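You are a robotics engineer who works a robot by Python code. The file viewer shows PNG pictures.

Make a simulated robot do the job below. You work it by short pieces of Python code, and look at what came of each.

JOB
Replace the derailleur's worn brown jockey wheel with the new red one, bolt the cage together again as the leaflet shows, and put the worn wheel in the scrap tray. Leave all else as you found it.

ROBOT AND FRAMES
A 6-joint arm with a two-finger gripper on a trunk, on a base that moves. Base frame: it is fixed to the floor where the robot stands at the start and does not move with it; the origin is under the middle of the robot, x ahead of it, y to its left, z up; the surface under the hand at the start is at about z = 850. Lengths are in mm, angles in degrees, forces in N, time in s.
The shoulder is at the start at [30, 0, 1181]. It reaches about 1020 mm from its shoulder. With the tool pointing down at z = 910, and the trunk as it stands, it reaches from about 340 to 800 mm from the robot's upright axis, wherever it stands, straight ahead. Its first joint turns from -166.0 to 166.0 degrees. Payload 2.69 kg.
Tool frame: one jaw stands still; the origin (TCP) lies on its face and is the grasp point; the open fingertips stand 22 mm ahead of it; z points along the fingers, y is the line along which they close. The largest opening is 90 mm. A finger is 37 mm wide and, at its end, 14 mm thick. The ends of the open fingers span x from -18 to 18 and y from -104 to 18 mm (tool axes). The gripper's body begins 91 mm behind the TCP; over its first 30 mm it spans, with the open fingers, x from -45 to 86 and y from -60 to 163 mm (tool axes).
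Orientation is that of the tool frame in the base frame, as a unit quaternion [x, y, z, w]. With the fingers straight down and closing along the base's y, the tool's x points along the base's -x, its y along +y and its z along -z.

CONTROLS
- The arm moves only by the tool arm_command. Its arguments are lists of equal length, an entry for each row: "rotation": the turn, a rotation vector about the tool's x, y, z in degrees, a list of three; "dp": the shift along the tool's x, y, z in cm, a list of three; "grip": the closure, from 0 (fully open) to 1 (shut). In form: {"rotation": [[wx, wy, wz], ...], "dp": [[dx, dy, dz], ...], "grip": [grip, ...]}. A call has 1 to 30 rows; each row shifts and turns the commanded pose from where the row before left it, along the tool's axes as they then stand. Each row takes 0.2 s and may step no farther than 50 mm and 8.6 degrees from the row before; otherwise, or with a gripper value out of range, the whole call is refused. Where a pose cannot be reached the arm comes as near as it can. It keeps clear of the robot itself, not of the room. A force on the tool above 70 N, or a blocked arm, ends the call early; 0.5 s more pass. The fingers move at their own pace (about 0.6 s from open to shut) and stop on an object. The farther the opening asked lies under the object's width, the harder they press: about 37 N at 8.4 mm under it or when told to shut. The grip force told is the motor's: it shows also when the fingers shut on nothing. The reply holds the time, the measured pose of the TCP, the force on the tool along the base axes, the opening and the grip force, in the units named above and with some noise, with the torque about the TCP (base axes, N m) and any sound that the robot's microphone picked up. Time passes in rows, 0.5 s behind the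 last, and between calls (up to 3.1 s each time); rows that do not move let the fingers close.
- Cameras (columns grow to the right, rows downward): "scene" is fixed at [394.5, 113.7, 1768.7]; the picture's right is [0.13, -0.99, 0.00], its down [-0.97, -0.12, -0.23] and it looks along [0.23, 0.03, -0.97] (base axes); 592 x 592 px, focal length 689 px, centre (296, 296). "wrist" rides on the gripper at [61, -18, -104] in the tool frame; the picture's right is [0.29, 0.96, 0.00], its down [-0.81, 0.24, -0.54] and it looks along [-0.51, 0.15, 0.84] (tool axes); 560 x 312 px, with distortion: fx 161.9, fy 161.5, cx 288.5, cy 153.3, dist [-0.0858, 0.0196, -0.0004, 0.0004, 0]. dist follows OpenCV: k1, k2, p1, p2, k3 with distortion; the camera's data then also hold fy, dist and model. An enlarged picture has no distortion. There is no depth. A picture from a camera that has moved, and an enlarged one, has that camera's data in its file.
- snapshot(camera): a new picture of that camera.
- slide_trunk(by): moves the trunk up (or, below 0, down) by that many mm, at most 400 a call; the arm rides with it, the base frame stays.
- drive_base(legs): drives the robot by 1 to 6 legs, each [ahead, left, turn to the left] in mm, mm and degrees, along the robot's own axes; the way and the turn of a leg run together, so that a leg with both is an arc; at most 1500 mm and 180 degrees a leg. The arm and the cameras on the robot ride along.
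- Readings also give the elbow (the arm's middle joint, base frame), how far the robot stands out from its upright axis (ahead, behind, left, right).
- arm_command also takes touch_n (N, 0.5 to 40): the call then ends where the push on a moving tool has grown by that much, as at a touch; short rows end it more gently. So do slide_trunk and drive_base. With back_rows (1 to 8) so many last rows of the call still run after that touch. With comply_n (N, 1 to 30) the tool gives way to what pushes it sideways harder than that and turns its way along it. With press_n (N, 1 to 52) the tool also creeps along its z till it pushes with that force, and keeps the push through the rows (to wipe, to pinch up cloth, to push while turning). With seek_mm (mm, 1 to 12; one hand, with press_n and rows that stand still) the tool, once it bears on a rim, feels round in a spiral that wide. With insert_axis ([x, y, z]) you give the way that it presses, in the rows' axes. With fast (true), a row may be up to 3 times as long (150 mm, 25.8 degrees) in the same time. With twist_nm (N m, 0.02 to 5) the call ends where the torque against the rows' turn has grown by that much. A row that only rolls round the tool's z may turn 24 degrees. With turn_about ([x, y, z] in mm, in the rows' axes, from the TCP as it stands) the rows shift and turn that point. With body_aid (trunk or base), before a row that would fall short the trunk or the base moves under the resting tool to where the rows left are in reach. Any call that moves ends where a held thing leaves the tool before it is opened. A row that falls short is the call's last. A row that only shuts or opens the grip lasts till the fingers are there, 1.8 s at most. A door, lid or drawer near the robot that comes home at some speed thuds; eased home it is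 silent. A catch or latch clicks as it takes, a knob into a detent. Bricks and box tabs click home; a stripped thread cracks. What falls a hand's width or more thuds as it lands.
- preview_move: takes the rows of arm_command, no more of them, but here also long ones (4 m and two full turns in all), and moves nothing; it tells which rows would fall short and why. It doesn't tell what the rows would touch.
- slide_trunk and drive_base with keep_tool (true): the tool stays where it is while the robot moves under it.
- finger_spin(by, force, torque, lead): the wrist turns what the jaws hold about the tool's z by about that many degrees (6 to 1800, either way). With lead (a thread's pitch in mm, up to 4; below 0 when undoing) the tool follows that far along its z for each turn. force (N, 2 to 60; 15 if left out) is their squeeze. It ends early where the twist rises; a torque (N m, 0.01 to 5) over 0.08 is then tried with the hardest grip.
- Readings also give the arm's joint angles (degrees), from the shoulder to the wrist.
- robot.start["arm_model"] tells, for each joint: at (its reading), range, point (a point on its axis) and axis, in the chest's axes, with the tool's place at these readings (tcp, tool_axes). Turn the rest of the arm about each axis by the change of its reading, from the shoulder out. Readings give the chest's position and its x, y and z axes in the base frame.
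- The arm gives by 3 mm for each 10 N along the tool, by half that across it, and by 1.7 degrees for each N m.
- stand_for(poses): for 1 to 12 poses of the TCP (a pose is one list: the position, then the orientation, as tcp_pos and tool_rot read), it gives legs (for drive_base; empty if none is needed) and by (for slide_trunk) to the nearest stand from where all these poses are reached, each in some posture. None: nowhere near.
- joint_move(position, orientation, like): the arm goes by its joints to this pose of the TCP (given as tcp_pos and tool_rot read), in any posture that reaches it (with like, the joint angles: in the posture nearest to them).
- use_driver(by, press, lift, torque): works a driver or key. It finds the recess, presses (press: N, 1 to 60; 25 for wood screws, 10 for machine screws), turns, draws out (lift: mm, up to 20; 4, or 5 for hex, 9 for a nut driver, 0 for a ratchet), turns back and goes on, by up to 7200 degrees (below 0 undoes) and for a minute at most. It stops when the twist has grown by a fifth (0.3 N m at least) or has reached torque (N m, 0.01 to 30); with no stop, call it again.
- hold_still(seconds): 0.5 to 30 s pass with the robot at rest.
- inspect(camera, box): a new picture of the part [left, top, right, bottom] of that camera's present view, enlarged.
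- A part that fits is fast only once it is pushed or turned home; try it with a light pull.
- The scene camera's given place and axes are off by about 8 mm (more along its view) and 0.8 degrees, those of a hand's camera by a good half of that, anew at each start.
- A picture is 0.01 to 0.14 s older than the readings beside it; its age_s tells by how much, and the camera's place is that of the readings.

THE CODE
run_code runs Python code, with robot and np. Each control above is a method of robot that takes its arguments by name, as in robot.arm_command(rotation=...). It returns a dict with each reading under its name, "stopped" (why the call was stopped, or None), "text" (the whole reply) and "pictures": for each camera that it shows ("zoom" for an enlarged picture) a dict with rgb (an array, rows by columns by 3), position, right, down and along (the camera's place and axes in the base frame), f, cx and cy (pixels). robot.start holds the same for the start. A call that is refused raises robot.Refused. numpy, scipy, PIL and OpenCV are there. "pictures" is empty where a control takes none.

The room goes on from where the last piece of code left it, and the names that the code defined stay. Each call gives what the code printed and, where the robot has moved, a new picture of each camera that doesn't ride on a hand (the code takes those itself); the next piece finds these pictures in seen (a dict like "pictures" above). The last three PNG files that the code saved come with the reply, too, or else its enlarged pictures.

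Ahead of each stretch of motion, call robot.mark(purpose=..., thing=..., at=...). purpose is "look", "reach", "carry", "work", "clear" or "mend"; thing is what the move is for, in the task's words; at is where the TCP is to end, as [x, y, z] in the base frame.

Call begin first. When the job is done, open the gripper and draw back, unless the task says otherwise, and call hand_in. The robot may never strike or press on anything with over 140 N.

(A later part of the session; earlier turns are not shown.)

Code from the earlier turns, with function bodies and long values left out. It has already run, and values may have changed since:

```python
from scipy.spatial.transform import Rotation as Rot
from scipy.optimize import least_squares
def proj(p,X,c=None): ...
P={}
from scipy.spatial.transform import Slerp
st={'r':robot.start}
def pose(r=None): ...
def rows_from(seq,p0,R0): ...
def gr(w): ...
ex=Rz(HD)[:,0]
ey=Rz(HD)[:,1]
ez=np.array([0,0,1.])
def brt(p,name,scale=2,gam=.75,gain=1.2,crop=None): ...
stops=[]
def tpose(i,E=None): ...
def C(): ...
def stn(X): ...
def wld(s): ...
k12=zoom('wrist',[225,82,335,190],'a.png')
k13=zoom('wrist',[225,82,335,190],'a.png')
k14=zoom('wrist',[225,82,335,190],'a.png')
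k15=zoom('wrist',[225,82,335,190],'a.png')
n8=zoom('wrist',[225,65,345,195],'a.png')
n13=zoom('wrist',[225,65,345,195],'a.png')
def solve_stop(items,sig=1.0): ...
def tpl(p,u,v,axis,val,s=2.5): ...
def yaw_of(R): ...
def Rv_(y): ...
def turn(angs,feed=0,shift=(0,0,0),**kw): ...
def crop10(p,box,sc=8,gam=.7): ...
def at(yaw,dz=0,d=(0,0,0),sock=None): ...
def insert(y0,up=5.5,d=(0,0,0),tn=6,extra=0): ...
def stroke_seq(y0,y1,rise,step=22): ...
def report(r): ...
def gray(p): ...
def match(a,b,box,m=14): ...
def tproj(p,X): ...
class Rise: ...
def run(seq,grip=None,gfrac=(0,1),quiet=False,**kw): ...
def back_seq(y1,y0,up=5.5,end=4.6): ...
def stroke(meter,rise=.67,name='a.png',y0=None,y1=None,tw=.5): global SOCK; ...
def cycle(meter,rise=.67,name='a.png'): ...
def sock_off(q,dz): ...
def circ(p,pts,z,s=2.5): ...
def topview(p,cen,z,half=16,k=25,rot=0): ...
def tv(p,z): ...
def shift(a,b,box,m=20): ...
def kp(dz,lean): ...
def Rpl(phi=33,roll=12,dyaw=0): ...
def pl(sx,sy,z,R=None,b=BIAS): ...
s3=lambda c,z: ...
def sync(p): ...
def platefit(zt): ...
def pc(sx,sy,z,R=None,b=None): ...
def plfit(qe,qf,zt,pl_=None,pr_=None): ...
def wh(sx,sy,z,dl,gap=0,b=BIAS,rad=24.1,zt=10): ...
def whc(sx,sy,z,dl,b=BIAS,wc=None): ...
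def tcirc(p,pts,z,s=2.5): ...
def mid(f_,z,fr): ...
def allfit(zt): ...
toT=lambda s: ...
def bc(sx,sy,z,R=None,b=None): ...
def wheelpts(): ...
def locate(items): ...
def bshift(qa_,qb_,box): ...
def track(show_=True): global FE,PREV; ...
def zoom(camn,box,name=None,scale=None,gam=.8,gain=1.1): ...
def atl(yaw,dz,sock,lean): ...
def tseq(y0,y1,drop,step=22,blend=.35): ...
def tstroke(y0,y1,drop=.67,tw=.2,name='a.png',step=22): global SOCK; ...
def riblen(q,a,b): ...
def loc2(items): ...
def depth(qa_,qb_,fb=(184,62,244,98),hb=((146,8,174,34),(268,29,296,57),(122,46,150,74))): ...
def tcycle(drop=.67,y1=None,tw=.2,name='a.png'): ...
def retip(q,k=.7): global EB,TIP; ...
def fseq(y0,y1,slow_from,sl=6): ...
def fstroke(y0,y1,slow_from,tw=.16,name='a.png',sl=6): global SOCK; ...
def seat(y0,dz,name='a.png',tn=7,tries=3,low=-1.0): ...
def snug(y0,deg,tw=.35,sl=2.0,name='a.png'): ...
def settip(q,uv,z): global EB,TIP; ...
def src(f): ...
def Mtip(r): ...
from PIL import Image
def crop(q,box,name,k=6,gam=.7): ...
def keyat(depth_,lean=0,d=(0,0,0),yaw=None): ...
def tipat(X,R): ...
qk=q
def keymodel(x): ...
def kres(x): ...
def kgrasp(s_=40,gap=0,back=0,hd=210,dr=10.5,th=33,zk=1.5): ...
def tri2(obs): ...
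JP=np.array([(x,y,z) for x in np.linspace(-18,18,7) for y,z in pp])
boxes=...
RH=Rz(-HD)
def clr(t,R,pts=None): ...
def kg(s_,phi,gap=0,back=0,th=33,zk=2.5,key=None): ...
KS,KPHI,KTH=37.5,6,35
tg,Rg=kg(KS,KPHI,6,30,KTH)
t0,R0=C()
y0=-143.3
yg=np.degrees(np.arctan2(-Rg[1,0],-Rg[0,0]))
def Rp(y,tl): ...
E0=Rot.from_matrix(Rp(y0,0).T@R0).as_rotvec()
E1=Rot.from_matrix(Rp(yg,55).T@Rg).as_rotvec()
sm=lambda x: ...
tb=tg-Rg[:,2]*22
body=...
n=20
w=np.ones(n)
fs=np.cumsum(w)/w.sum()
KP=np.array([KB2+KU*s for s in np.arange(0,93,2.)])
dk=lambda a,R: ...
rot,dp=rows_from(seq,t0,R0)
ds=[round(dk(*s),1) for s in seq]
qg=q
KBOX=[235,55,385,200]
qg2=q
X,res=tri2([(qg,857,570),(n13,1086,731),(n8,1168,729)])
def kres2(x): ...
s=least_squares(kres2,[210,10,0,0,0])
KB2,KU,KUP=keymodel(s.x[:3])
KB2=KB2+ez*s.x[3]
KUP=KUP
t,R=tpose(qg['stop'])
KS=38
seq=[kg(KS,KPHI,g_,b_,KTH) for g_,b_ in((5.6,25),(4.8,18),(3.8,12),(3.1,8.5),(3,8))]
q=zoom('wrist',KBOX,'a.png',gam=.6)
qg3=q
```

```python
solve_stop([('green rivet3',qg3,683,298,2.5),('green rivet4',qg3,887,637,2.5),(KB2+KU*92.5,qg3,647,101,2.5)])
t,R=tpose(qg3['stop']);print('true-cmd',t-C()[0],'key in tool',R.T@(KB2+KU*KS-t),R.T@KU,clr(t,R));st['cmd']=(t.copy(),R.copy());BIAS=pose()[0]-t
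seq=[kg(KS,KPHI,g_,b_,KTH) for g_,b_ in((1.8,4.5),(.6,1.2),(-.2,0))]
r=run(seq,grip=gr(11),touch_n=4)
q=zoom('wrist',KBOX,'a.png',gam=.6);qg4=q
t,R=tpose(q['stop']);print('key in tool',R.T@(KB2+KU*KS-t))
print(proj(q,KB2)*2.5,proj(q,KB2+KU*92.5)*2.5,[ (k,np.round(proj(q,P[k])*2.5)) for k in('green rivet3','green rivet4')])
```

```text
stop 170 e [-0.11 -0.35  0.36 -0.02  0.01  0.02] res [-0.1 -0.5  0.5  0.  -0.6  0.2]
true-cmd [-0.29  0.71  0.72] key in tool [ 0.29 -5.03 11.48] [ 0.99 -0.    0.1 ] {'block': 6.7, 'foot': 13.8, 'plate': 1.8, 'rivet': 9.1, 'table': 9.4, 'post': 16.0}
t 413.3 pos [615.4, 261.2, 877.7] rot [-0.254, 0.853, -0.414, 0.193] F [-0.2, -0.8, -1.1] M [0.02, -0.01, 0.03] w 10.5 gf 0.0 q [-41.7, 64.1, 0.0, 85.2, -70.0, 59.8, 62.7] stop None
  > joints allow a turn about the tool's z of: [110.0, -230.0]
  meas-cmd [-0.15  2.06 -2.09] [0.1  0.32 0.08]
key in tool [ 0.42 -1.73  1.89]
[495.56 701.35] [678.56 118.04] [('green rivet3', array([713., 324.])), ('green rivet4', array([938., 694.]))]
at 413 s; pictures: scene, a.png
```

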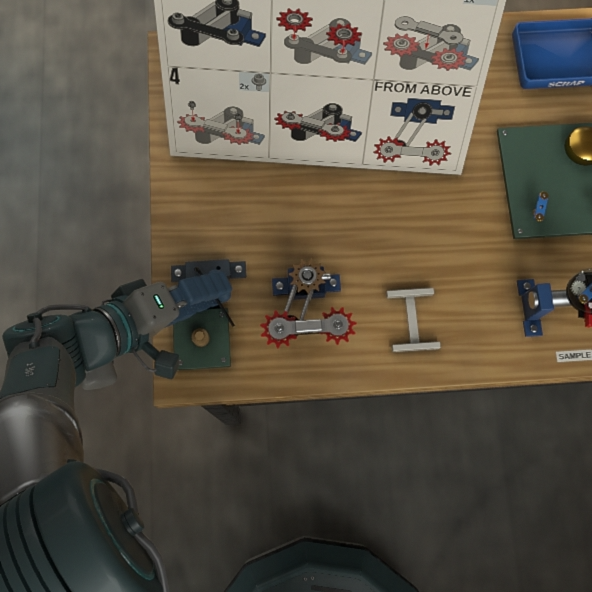

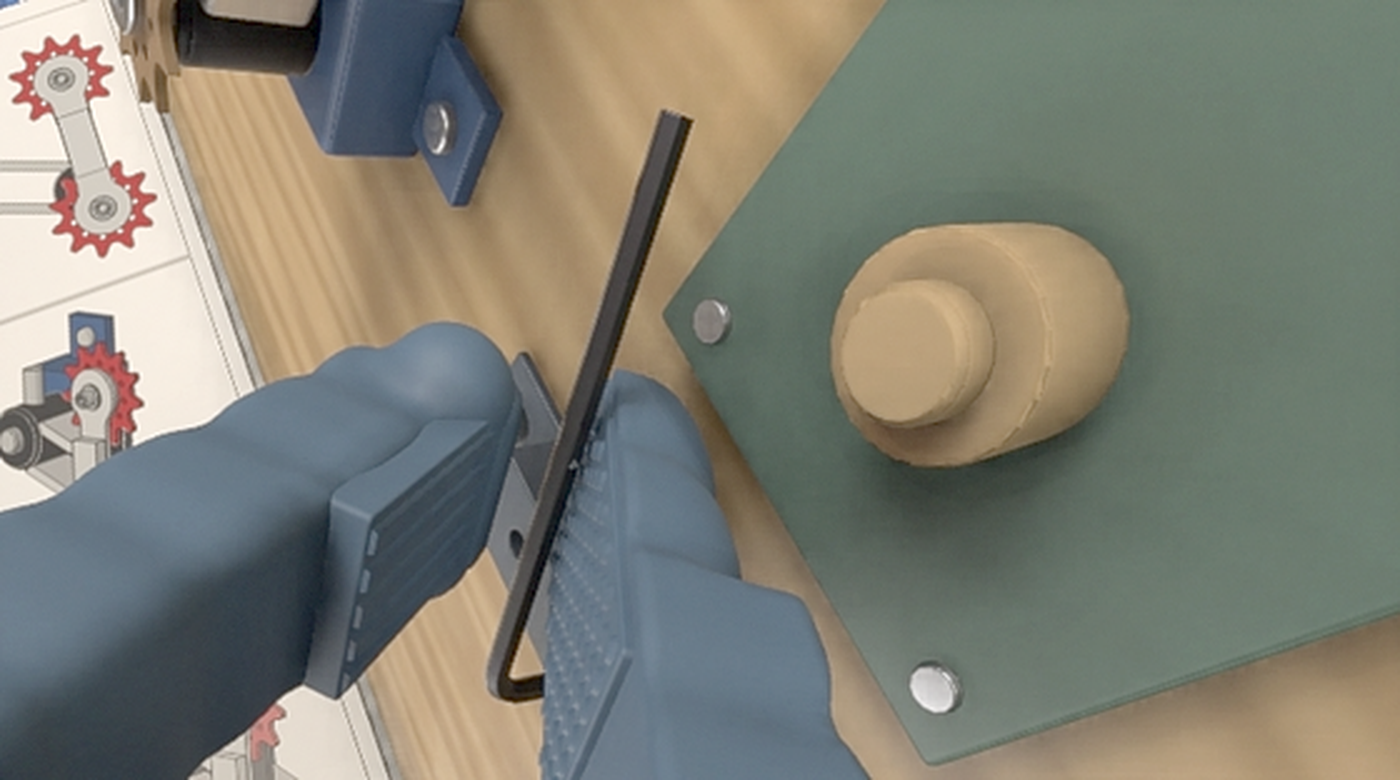

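```python
solve_stop([('green rivet3',qg4,711,322,2.5),('green rivet4',qg4,934,687,2.5),(KB2+KU*92.5,qg4,677,115,2.5)])
t,R=tpose(qg4['stop']);print('true-cmd',t-C()[0],'key in tool',R.T@(KB2+KU*KS-t));st['cmd']=(t.copy(),R.copy());BIAS=pose()[0]-t
robot.mark(purpose='reach',thing='hex key in the holder (tilted grip, to lay it flat)',at=[float(x) for x in t])
r=run([(t,R)]*3,grip=1,gfrac=(0,.66))
q=zoom('wrist',KBOX,'b.png',gam=.6);qg5=q
if 3<r['gripper_width']<6:
    up=(KUP+ez)/2;up/=np.linalg.norm(up)
    robot.mark(purpose='carry',thing='hex key',at=[float(x) for x in t+up*24])
    r=run([(t+up*h,R) for h in(2,6,11,17,24)],touch_n=6)
    q=zoom('wrist',KBOX,'a.png',gam=.6);qg6=q
```

```text
stop 171 e [-0.36  0.69  0.28  0.    0.01 -0.  ] res [ 0.  -0.5  0.3  0.6 -0.2  0.1]
true-cmd [0.35 0.47 0.13] key in tool [ 0.58 -1.96  2.67]
t 414.5 pos [615.3, 260.8, 879.6] rot [-0.251, 0.852, -0.414, 0.197] F [-1.0, -0.3, 2.6] M [0.05, -0.03, 0.0] w 4.5 gf 35.3 q [-41.7, 64.1, 0.0, 85.4, -70.5, 60.0, 63.5] stop None
  > mean force: [0.04, -0.35, 1.54] | joints allow a turn about the tool's z of: [110.0, -230.0]
  meas-cmd [-0.6   1.19 -0.32] [ 0.12 -0.49 -0.03]
t 416.1 pos [612.3, 258.0, 902.2] rot [-0.252, 0.852, -0.415, 0.196] F [-0.1, 0.6, 0.4] M [0.0, 0.0, -0.01] w 4.5 gf 34.1 q [-41.7, 61.2, 0.0, 87.5, -70.0, 60.2, 62.4] stop None
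  > joints allow a turn about the tool's z of: [110.0, -230.0]
  meas-cmd [-1.95 -0.17 -1.62] [-0.02 -0.37 -0.  ]
at 416 s; pictures: scene, b.png, a.png
```

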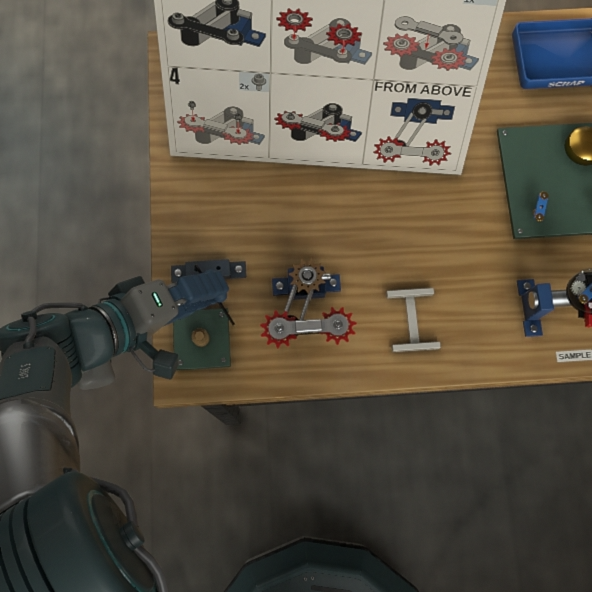

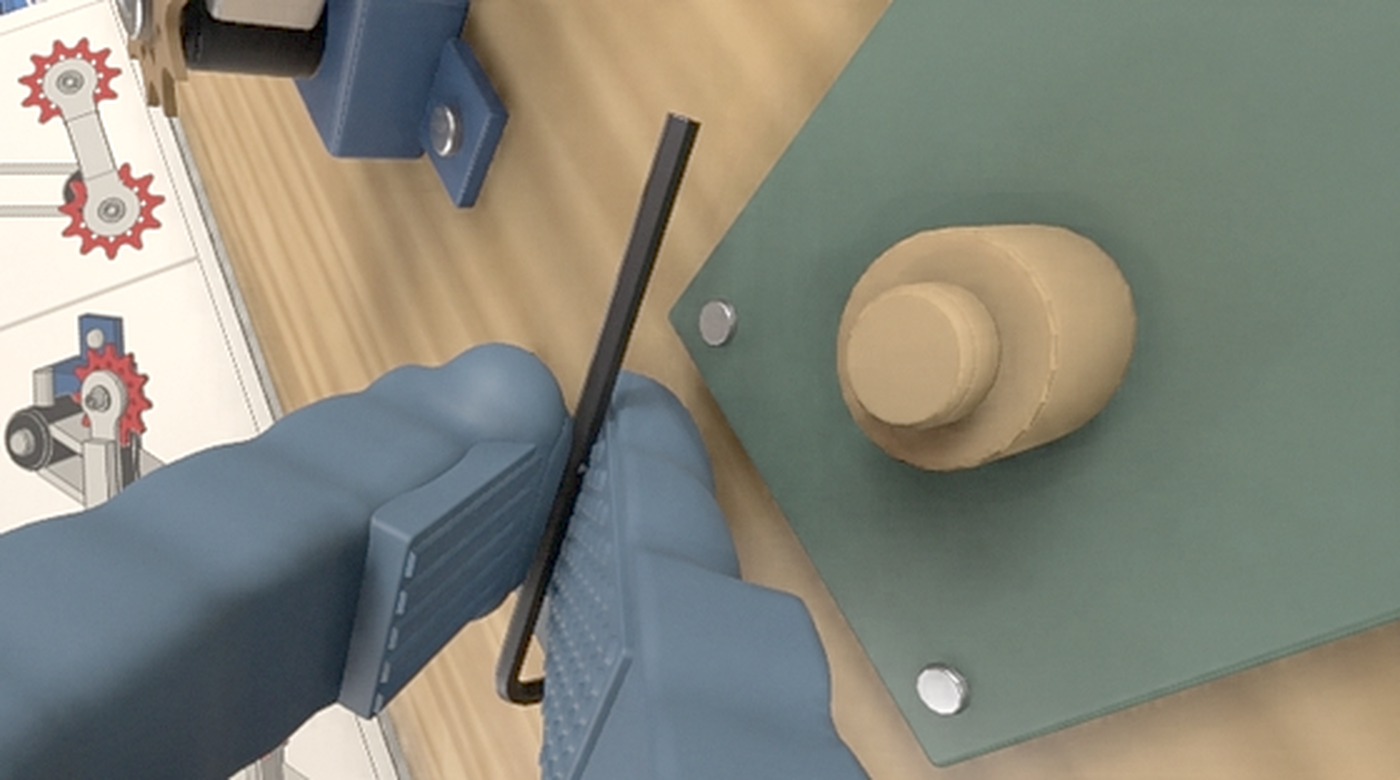

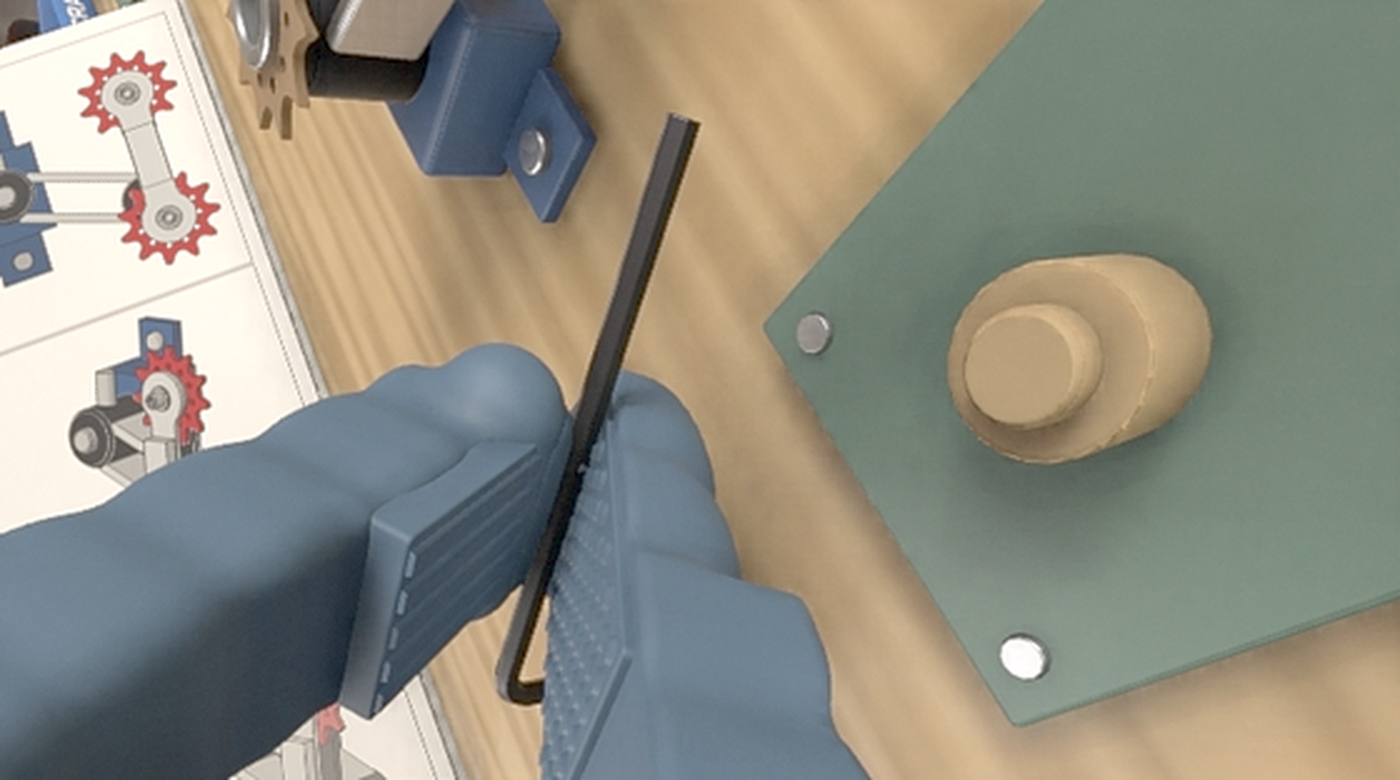

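```python
for q_,pts in((qg6,[(572,420),(560,380),(530,352),(498,343),(465,352),(440,367),(410,364),(380,382),(330,397),(260,437),(130,490),(0,533)]),(qg4,[(521,400),(510,357),(480,331),(448,322),(415,331),(395,345),(360,345),(325,360),(270,382),(210,418),(80,480),(0,512)])):
    for x in(17,14):print(x,[tuple(np.round(tpl(q_,u,v,0,x)[1:],1).tolist()) for u,v in pts])
t,R=tpose(qg4['stop']);KBt=R.T@(KB2-t);KUt=R.T@KU;print(KBt,KUt)
print(tproj(qg6,KBt)*2.5,tproj(qg6,KBt+KUt*92.5)*2.5)
boxes.update({'der':((15,98,840),(142,226,930)),'near':((14.6,-14.6,840),(22.7,48.8,862.5)),'far':((89.9,-14.6,840),(97.8,48.8,862.5)),'strip':((22,10.5,840),(90,22.5,853.5)),'bell':((20,-260,840),(110,-125,925))})
KR=(wld([94,11.3,868.0]),-ex,-ey)
tr,Rr=kg(KS-.5,KPHI,0,0,KTH,2.7,KR);print(stn(tr),RH@Rr[:,0],RH@Rr[:,1],RH@Rr[:,2]);print(clr(tr,Rr))
print('pick pose',clr(*tpose(8)))
```

```text
17 [(-4.1, -3.0), (-6.0, 9.5), (-11.0, 17.2), (-16.0, 17.2), (-20.3, 10.1), (-22.9, 2.5), (-26.8, 0.8), (-29.2, -7.0), (-33.6, -14.5), (-37.6, -27.3), (-44.2, -41.5), (-49.8, -50.8)]
14 [(-3.3, 3.6), (-5.3, 17.0), (-10.6, 25.1), (-15.9, 25.1), (-20.5, 17.6), (-23.3, 9.5), (-27.4, 7.7), (-30.0, -0.7), (-34.7, -8.6), (-38.9, -22.2), (-46.0, -37.4), (-51.9, -47.3)]
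17 [(-11.3, -1.0), (-13.8, 13.0), (-19.1, 20.0), (-24.1, 20.0), (-28.1, 12.7), (-29.7, 5.7), (-33.8, 2.5), (-36.6, -5.0), (-40.4, -14.7), (-43.0, -26.0), (-48.3, -41.7), (-51.1, -48.3)]
14 [(-10.9, 5.7), (-13.6, 20.6), (-19.2, 28.2), (-24.6, 28.1), (-28.8, 20.4), (-30.5, 12.9), (-34.9, 9.5), (-37.9, 1.5), (-41.9, -8.8), (-44.7, -20.9), (-50.3, -37.6), (-53.3, -44.7)]
[-37.21  -2.02  -1.35] [0.99 0.   0.11]
[494.79 697.21] [676.52 115.33]
[ 56.78  11.48 871.4 ] [-0.99 -0.06  0.09] [0.   0.82 0.57] [-0.1   0.57 -0.81]
{'block': 237.9, 'foot': 215.3, 'plate': 234.6, 'rivet': 239.1, 'table': 3.6, 'post': 263.1, 'der': 64.6, 'near': 13.9, 'far': 17.0, 'strip': 1.3, 'bell': 125.6}
pick pose {'block': 236.9, 'foot': 214.2, 'plate': 233.9, 'rivet': 238.5, 'table': 2.1, 'post': 261.9, 'der': 63.9, 'near': 15.4, 'far': 15.8, 'strip': 2.2, 'bell': 127.6}
at 416 s; pictures: none, as the robot has not moved
```

```python
ims=[]
for p_ in(k12,k13,k14,k15):
    brt(p_,'t.png',1.25,.6);ims.append(np.array(Image.open('t.png')))
Image.fromarray(np.vstack([np.hstack(ims[:2]),np.hstack(ims[2:])])).save('a.png')
import os;os.remove('t.png')
for i in(5,6,7,8):print(i,stn(tpose(i)[0]),stn(stops[i]['tcp']))
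```

```text
5 [ 56.02   7.05 877.62] [ 56.14   5.59 877.9 ]
6 [ 55.68   8.41 873.07] [ 56.15  10.08 872.9 ]
7 [ 55.57  11.78 870.03] [ 57.82  12.7  869.1 ]
8 [ 56.14  13.14 868.48] [ 57.25  13.42 869.7 ]
at 416 s; pictures: a.png
```

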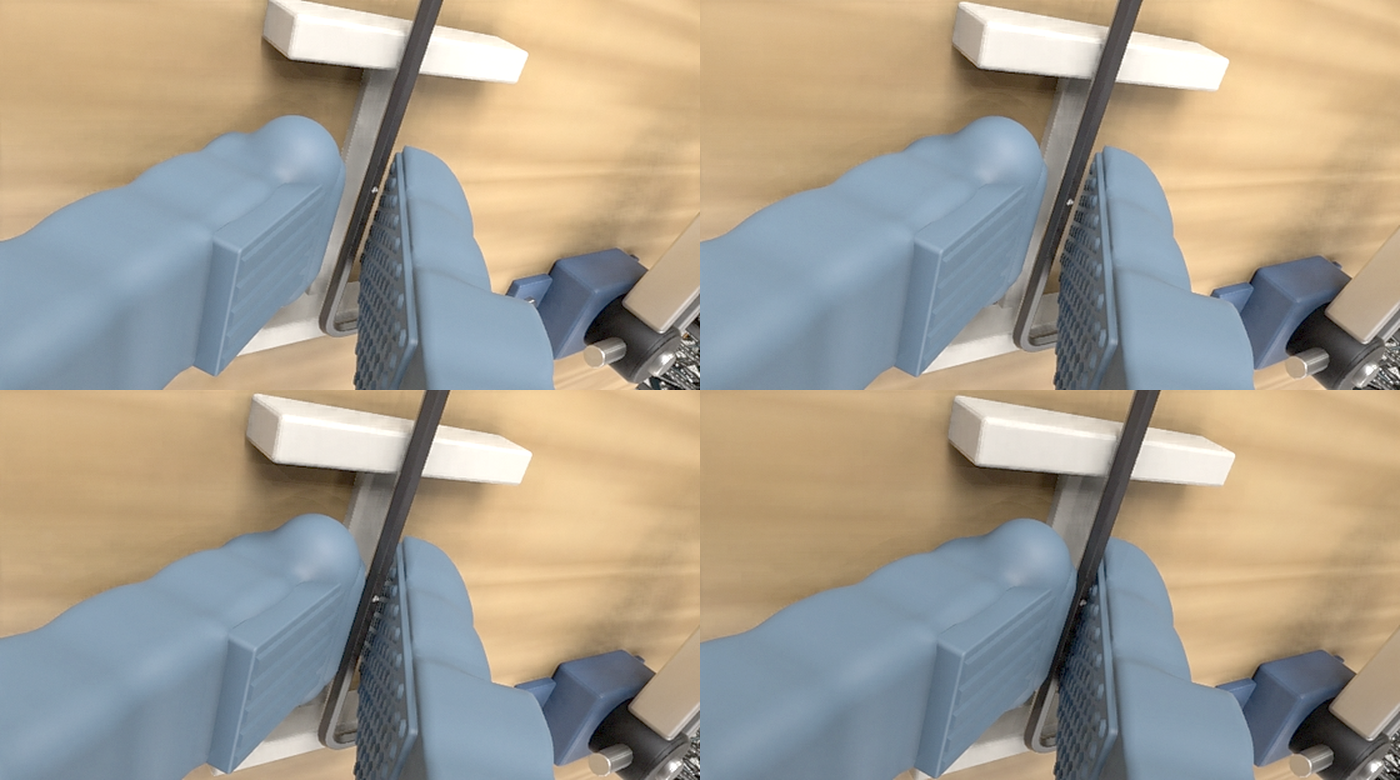

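```python
def krest(h=0,d=(0,0)):
    B=wld([94+d[0],11.8+d[1],869.3+h]);dr=np.radians(2.5);u=-ex*np.cos(dr)-ez*np.sin(dr)
    return kg(37.4,KPHI,0,0,KTH,2.7,(B,u,-ey))
tr,Rr=krest();print(stn(tr),RH@Rr[:,0],clr(tr,Rr))
t0,R0=C();t1,R1=krest(13)
sl=Slerp([0,1],Rot.from_matrix(np.array([R0,R1])));print(np.degrees(Rot.from_matrix(R0.T@R1).magnitude()))
n=20;w=np.ones(n);w[0]=.45;w[1]=.85;w[-1]=.2;w[-2]=.4;w[-3]=.6;w[-4]=.8;fs=np.cumsum(w)/w.sum()
c1=t0+ez*125+ey*5;c2=t1+ez*135+ey*10
seq=[((1-f)**3*t0+3*(1-f)**2*f*c1+3*(1-f)*f*f*c2+f**3*t1,sl(np.clip((f-.02)/.9,0,1)).as_matrix()) for f in fs]
keypts=np.array([KBt+KUt*s for s in(0,45,92)]+[KBt+np.array([0,27.7,19.4])])
for a,R in seq:print(np.round(stn(a)),min(clr(a,R).values()),min(clr(a,R,body).values()),min(clr(a,R,keypts).values()),end=' | ')
rot,dp=rows_from(seq,t0,R0);print();print(np.round(np.linalg.norm(rot,axis=1),1),np.round(np.linalg.norm(dp,axis=1),1))
r=robot.preview_move(rotation=rot,dp=dp,grip=[1]*len(rot));print(r['text'])
```

```text
[ 56.77  11.98 871.08] [-1.   -0.06  0.04] {'block': 237.3, 'foot': 214.7, 'plate': 234.1, 'rivet': 238.6, 'table': 4.0, 'post': 262.6, 'der': 64.1, 'near': 14.4, 'far': 16.6, 'strip': 1.5, 'bell': 126.0}
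90.64264926744633
[104. 288. 913.] 28.2 23.6 20.0 | [103. 285. 930.] 38.6 26.4 30.7 | [102. 277. 947.] 32.2 33.4 24.8 | [100. 265. 961.] 24.9 42.5 22.7 | [ 97. 249. 972.] 21.8 50.0 28.5 | [ 94. 230. 981.] 25.7 54.8 36.9 | [ 90. 210. 987.] 31.8 56.9 38.6 | [ 86. 187. 991.] 35.6 56.4 42.0 | [ 82. 164. 992.] 37.0 53.4 44.7 | [ 78. 140. 990.] 36.1 47.9 44.8 | [ 74. 117. 986.] 32.6 45.9 42.5 | [ 70.  94. 979.] 26.6 50.0 37.7 | [ 66.  73. 970.] 23.2 61.0 30.3 | [ 63.  54. 958.] 27.7 70.4 22.7 | [ 61.  38. 943.] 39.6 52.9 27.4 | [ 59.  25. 926.] 48.1 34.1 39.2 | [ 57.  18. 910.] 34.6 20.3 43.8 | [ 57.  14. 898.] 24.4 14.2 32.0 | [ 57.  12. 889.] 18.0 5.2 24.1 | [ 57.  12. 884.] 13.6 0.6 20.0 | 
[0.6 4.9 5.8 5.8 5.8 5.8 5.8 5.8 5.8 5.8 5.8 5.8 5.8 5.8 5.8 5.8 3.6 0.  0.  0. ] [0.9 1.7 1.9 1.9 2.  2.1 2.2 2.3 2.4 2.4 2.4 2.4 2.3 2.3 2.2 2.1 1.7 1.3 0.9 0.5]
every row is in reach
at 416 s; pictures: scene
```

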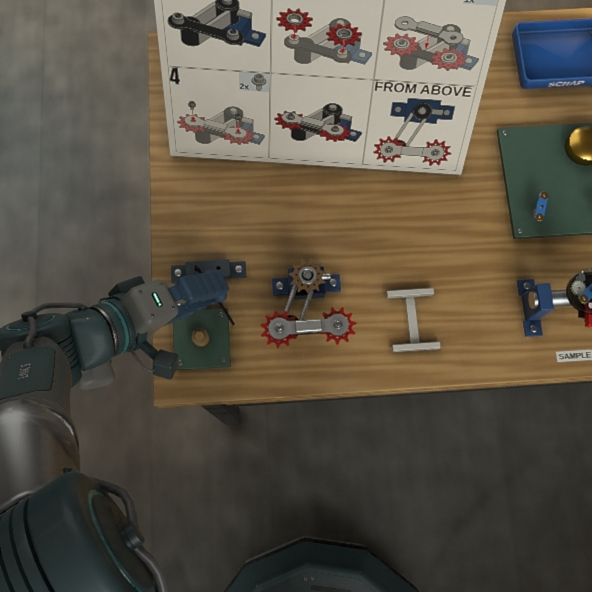

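```python
n=16;w=np.ones(n);w[0]=.45;w[1]=.85;w[-1]=.2;w[-2]=.4;w[-3]=.7;fs=np.cumsum(w)/w.sum()
c1=t0+ez*135+ey*5;c2=t1+ez*145+ey*10
seq=[((1-f)**3*t0+3*(1-f)**2*f*c1+3*(1-f)*f*f*c2+f**3*t1,sl(np.clip((f-.02)/.92,0,1)).as_matrix()) for f in fs]
robot.mark(purpose='carry',thing='hex key (back to its rest)',at=[float(x) for x in tr])
r=run(seq)
q=zoom('wrist',KBOX,'a.png',gam=.8);qs=q
print([(k,np.round(proj(q,P[k])*2.5)) for k in P if k.startswith('nb') or 'bar' in k])
```

```text
t 420.5 pos [622.5, -21.2, 883.1] rot [-0.122, 0.946, 0.295, -0.055] F [0.2, 0.7, -0.6] M [-0.01, 0.0, -0.06] w 4.5 gf 34.7 q [13.3, 61.3, 0.0, 78.3, 33.0, 64.0, -49.0] stop None
  > joints allow a turn about the tool's z of: [220.0, -120.0]
  meas-cmd [-1.32  0.61 -0.98] [ 0.04 -0.59  0.14]
[('far bar top corner R front', array([304., 644.])), ('near bar top corner L front', array([746., 246.])), ('strip near far bar L', array([478., 582.])), ('nb R front top', array([410., 163.])), ('nb R back top', array([399., 224.])), ('nb R front bot', array([374., 138.])), ('nb L back top', array([730., 287.])), ('nbA', array([747., 242.])), ('nbB', array([728., 289.]))]
at 420 s; pictures: scene, a.png
```

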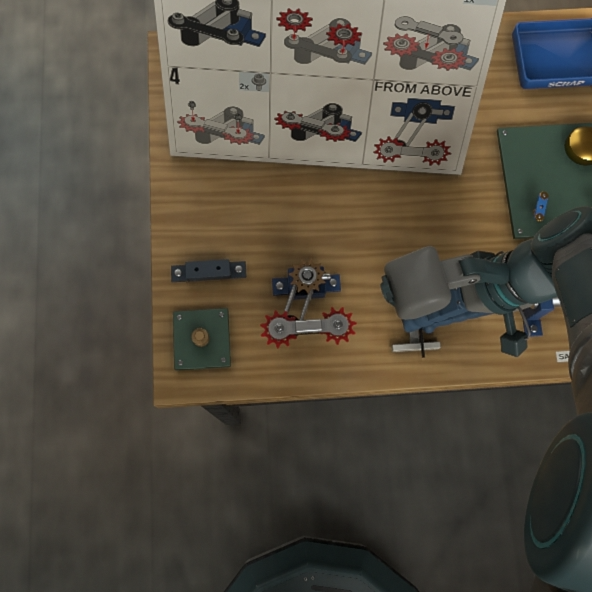

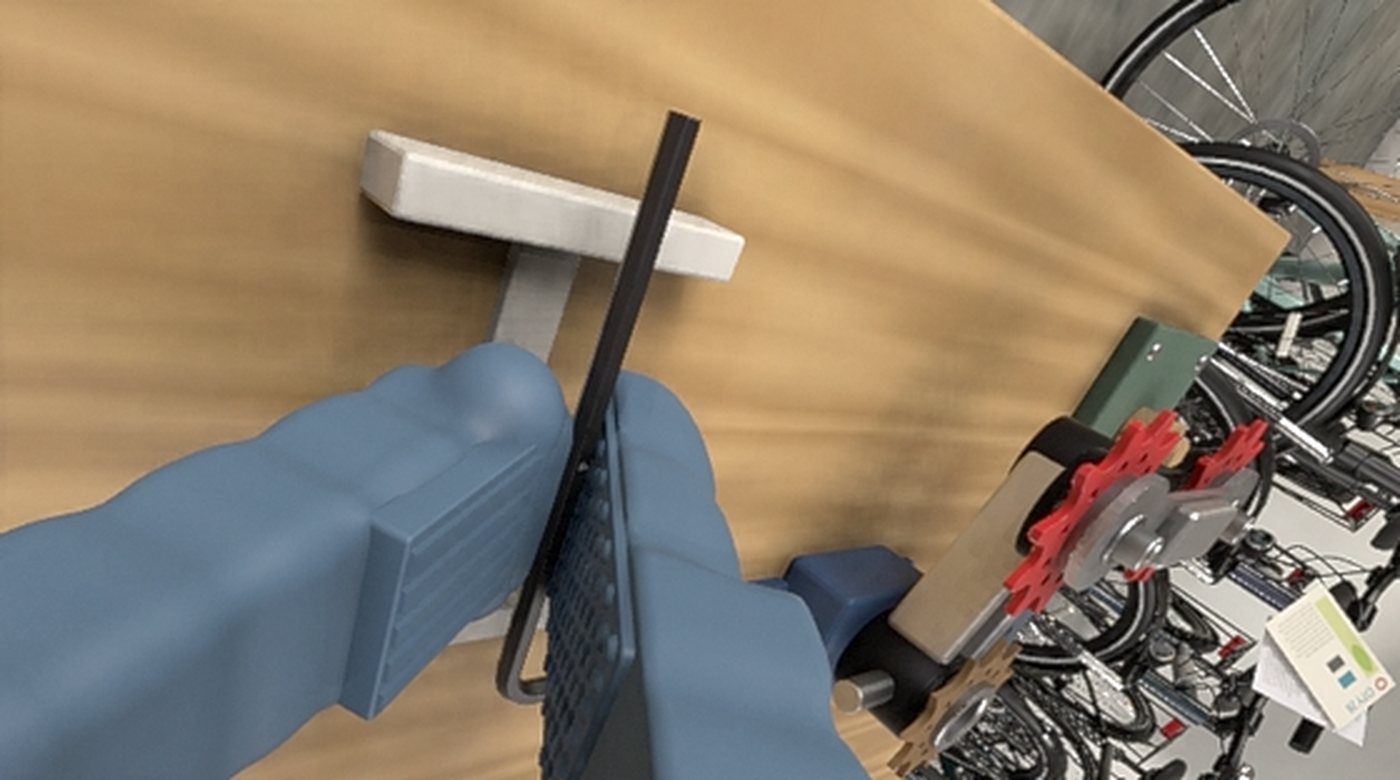

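```python
solve_stop([('nb R front top',qs,407,155,2.5),('nb R back top',qs,396,216,2.5),('nb R front bot',qs,372,130,2.5),('nbA',qs,746,238,2.5),('nbB',qs,728,282,2.5)])
t,R=tpose(qs['stop']);print('true-cmd',t-C()[0],stn(t),np.degrees(Rot.from_matrix(R@C()[1].T).as_rotvec()))
print('bend',stn(t+R@KBt),'end',stn(t+R@(KBt+KUt*92.3)))
print(proj(qs,wld([97.8,20,862.5]))*2.5,proj(qs,wld([97.8,10,862.5]))*2.5,proj(qs,wld([97.8,0,862.5]))*2.5)
st['cmd']=(t.copy(),R.copy());BIAS=pose()[0]-t
q=zoom('wrist',[385,115,475,185],'a.png',gam=.8)
```

```text
stop 174 e [ 0.68  0.46  0.35 -0.   -0.   -0.  ] res [ 0.2 -0.1  0.2  0.2 -0.2  0.1 -0.  -0.5 -0.1  0.7]
true-cmd [-0.77  0.78 -2.3 ] [ 56.18  12.9  881.78] [-0.04 -0.69  0.03]
bend [ 93.45  12.71 880.59] end [  1.29  12.84 875.49]
[473.83 642.48] [427.74 650.63] [377.6  659.48]
at 420 s; pictures: a.png
```

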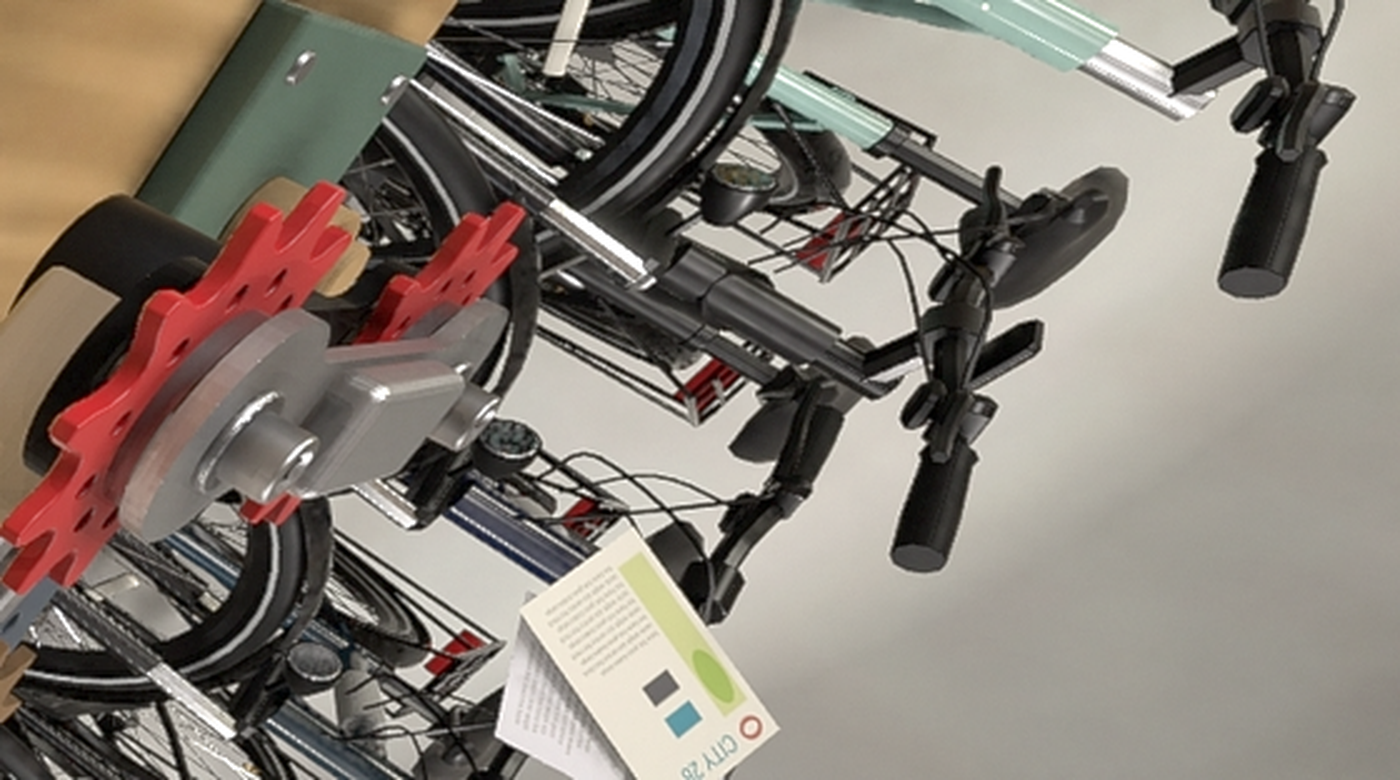

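```python
r=run([krest(6.5),krest(3),krest(1),krest(0)],touch_n=3)
q=zoom('wrist',KBOX,'a.png',gam=.8);qs2=q
print([(k,np.round(proj(q,P[k])*2.5)) for k in ('nb R front top','nb R back top','nb R front bot','nbA','nbB')])
t,R=tpose(q['stop']);print(stn(t),'bend',stn(t+R@KBt),'end',stn(t+R@(KBt+KUt*92.3)))
```

```text
t 421.5 pos [624.8, -21.3, 872.2] rot [-0.118, 0.946, 0.294, -0.061] F [-0.1, 1.0, 0.0] M [-0.04, 0.0, -0.02] w 4.5 gf 34.5 q [13.3, 62.9, 0.0, 76.8, 32.6, 64.5, -48.4] stop None
  > joints allow a turn about the tool's z of: [220.0, -120.0]
  meas-cmd [0.98 0.51 1.12] [-0.17  0.19 -0.09]
[('nb R front top', array([444., 174.])), ('nb R back top', array([432., 238.])), ('nb R front bot', array([404., 148.])), ('nbA', array([782., 252.])), ('nbB', array([763., 300.]))]
[ 56.56  11.91 873.41] bend [ 93.81  11.68 871.67] end [  1.59  11.94 867.93]
at 422 s; pictures: scene, a.png
```

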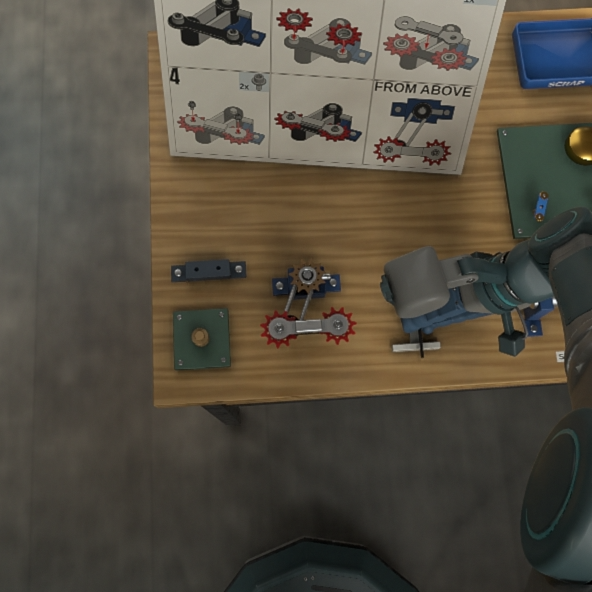

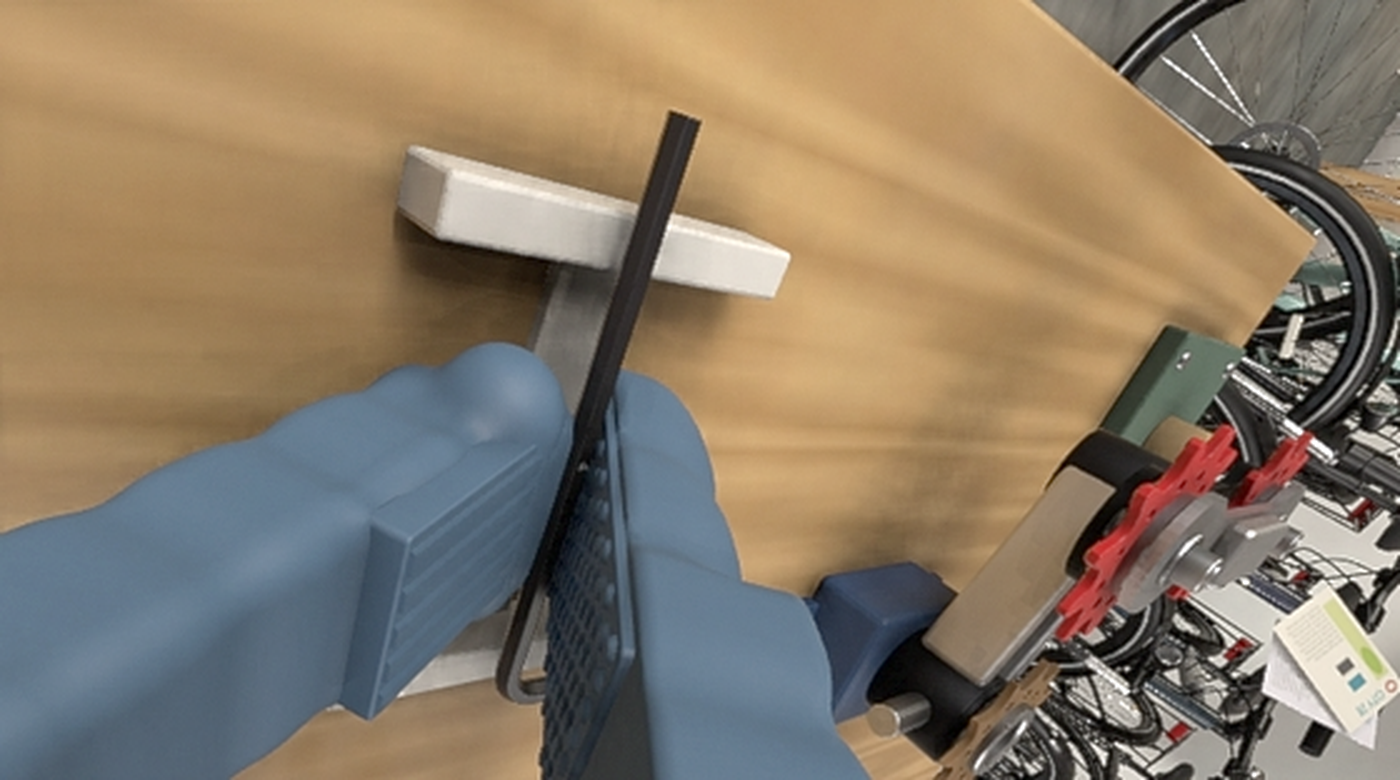

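```python
solve_stop([('nb R front top',qs2,450,171,2.5),('nb R back top',qs2,437,235,2.5),('nb R front bot',qs2,411,146,2.5),('nbA',qs2,791,253,2.5),('nbB',qs2,772,298,2.5)])
t,R=tpose(qs2['stop']);print(stn(t),'bend',stn(t+R@KBt),'end',stn(t+R@(KBt+KUt*92.3)))
st['cmd']=(t.copy(),R.copy());BIAS=pose()[0]-t
tg=wld([56.7,12.3,871.2]);print(tg-t)
if np.linalg.norm(tg-t)>.8: r=run([((t+tg)/2,R),(tg,R)],touch_n=3)
t,R=C()
robot.mark(purpose='clear',thing='hex key on its rest',at=[float(x) for x in t-R[:,2]*40])
r=run([(t,R),(t,R)],grip=gr(8),gfrac=(0,.5))
q=zoom('wrist',KBOX,'a.png',gam=.8);qs3=q
```

```text
stop 175 e [ 0.62 -0.04 -1.02 -0.03 -0.02  0.  ] res [ 0.4  0.   0.7  0.4 -0.4 -0.1 -0.7 -0.9 -0.9  0.5]
[ 57.16  11.75 872.4 ] bend [ 94.41  11.52 870.66] end [  2.19  11.77 866.9 ]
[-0.56  0.45 -1.2 ]
t 422.2 pos [622.4, -19.1, 869.9] rot [-0.118, 0.946, 0.294, -0.061] F [0.1, 0.2, 0.6] M [-0.02, 0.01, 0.0] w 4.5 gf 34.7 q [13.3, 63.1, 0.0, 76.8, 32.7, 64.3, -48.4] stop None
  > joints allow a turn about the tool's z of: [220.0, -120.0]
  meas-cmd [-1.29  2.41 -1.3 ] [-0.05  0.04 -0.04]
t 423.1 pos [624.9, -22.1, 872.3] rot [-0.121, 0.946, 0.296, -0.06] F [-1.6, 1.7, 5.8] M [-0.04, -0.07, 0.04] w 6.6 gf 0.1 q [13.3, 63.1, 0.0, 76.6, 32.6, 64.5, -48.5] stop None
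  > mean force: [-1.43, 2.44, 6.04] | joints allow a turn about the tool's z of: [220.0, -120.0]
  meas-cmd [ 1.21 -0.59  1.1 ] [ 0.2  -0.14  0.24]
at 423 s; pictures: scene, a.png
```

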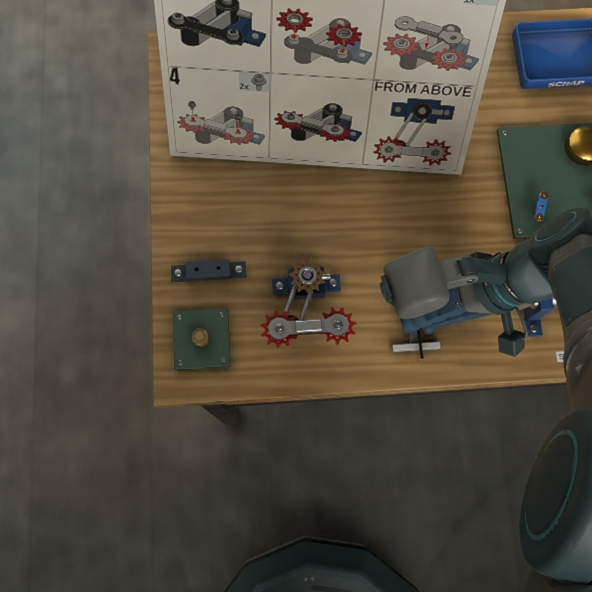

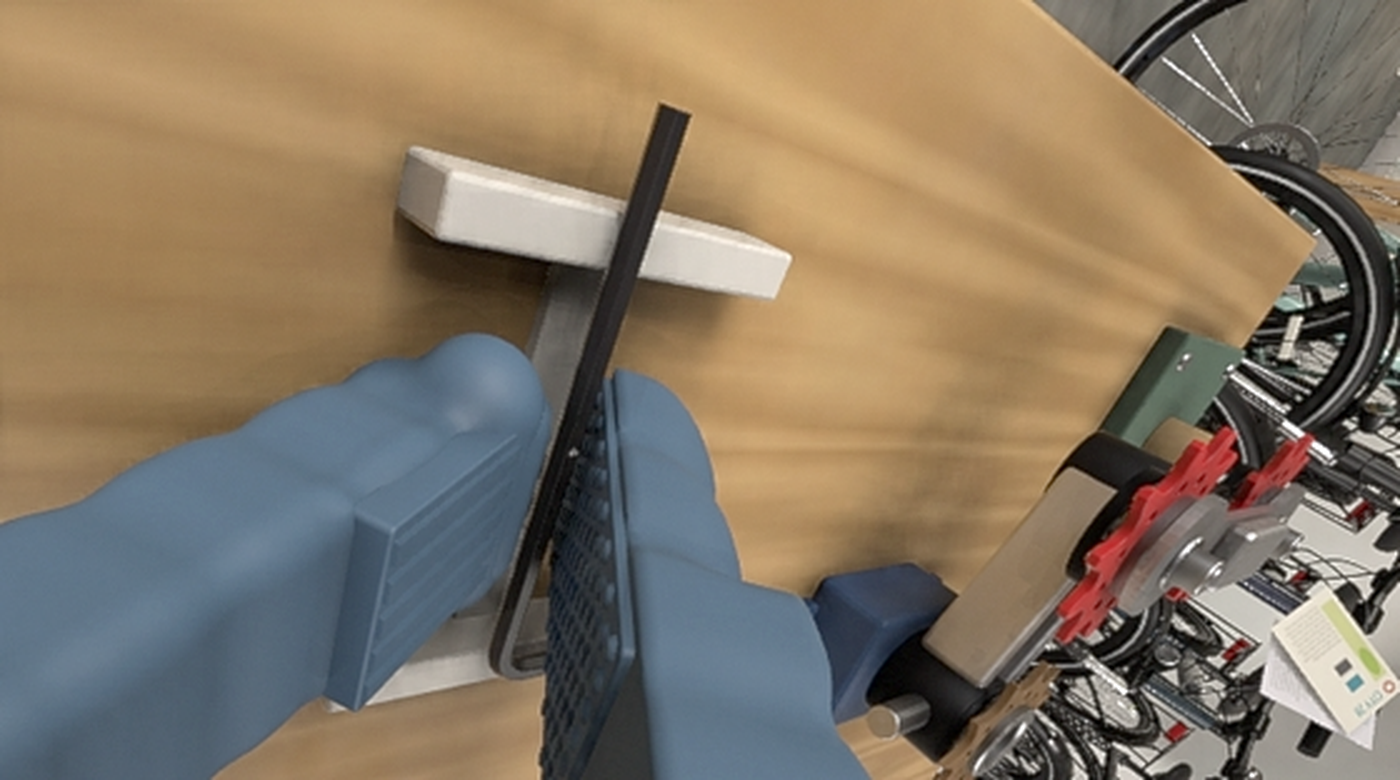

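```python
t0,R0=C();Z=np.zeros(3)
t1,R1=wh(115.3,158,904.5,64,4,Z);t1=t1+ez*30;print(stn(t1))
dirn=-R0[:,2]+.1*R0[:,1]
seq=[(t0+dirn*h,R0) for h in(3,10,22)]
ta=seq[-1][0];sl=Slerp([0,1],Rot.from_matrix(np.array([R0,R1])))
n=11;w=np.ones(n);w[0]=.8;w[-1]=.25;w[-2]=.55;w[-3]=.8;fs=np.cumsum(w)/w.sum()
c1=ta+dirn*75;c2=t1+ez*75-ey*25
s2=[((1-f)**3*ta+3*(1-f)**2*f*c1+3*(1-f)*f*f*c2+f**3*t1,sl(np.clip((f-.03)/.8,0,1)).as_matrix()) for f in fs]
boxes['der']=((15,98,840),(70,226,927));boxes['piv']=((88,105,840),(142,200,910))
fing=np.array([(x,y,z) for x in(-18,18) for y,z in((-60,15),(-85,18),(-95,0),(-30,10))],float)
for a,R in s2:print(np.round(stn(a)),min(clr(a,R).values()),min(clr(a,R,fing).values()),end=' | ')
rot,dp=rows_from(seq+s2,t0,R0);print();print(np.round(np.linalg.norm(rot,axis=1),1),np.round(np.linalg.norm(dp,axis=1),1))
assert min(min(clr(*s).values()) for s in s2)>8
r=run(seq,grip=gr(10),gfrac=(.34,1))
robot.mark(purpose='reach',thing='worn brown jockey wheel',at=[float(x) for x in t1-ez*30])
r=run(s2,grip=gr(60),gfrac=(.3,.85))
WBOX=[170,40,390,200]
q=zoom('wrist',WBOX,'a.png',gam=.75);qw=q
p=zoom('scene',[360,260,480,380],'b.png',scale=1.5)
```

```text
[127.62 183.26 944.5 ]
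[ 61.  -3. 907.] 29.5 -4.6 | [ 67.   3. 927.] 45.7 20.4 | [ 75.  20. 945.] 58.2 44.0 | [ 85.  44. 960.] 38.9 55.7 | [ 96.  72. 971.] 29.1 54.8 | [106. 103. 977.] 36.3 41.1 | [115. 132. 978.] 42.2 34.7 | [123. 158. 971.] 39.4 27.8 | [126. 173. 961.] 28.7 16.0 | [127. 181. 950.] 18.2 6.6 | [128. 183. 944.] 12.5 4.2 | 
[0.  0.  0.  3.1 6.  6.  6.  6.  6.  6.  6.  0.  0.  0. ] [0.3 0.7 1.2 1.7 2.2 2.6 3.  3.3 3.3 3.1 2.7 1.9 1.3 0.6]
t 424.3 pos [627.3, -31.7, 890.4] rot [-0.12, 0.946, 0.296, -0.061] F [0.3, -0.3, -0.5] M [0.0, -0.01, -0.01] w 9.9 gf 0.1 q [14.1, 61.8, 0.0, 75.9, 31.8, 66.6, -47.8] stop None
  > joints allow a turn about the tool's z of: [220.0, -120.0]
  meas-cmd [-0.04  0.   -0.08] [0.18 0.   0.16]
t 427.6 pos [658.3, 160.0, 943.7] rot [0.124, 0.992, 0.002, -0.004] F [0.4, -0.2, -0.6] M [-0.03, -0.03, -0.02] w 60.2 gf 0.0 q [-14.2, 50.9, 0.0, 81.3, 0.6, 47.9, 28.1] stop None
  > joints allow a turn about the tool's z of: [140.0, -200.0]
  meas-cmd [-0.16 -0.27 -0.8 ] [0.28 0.43 0.05]
at 428 s; pictures: scene, a.png, b.png
```

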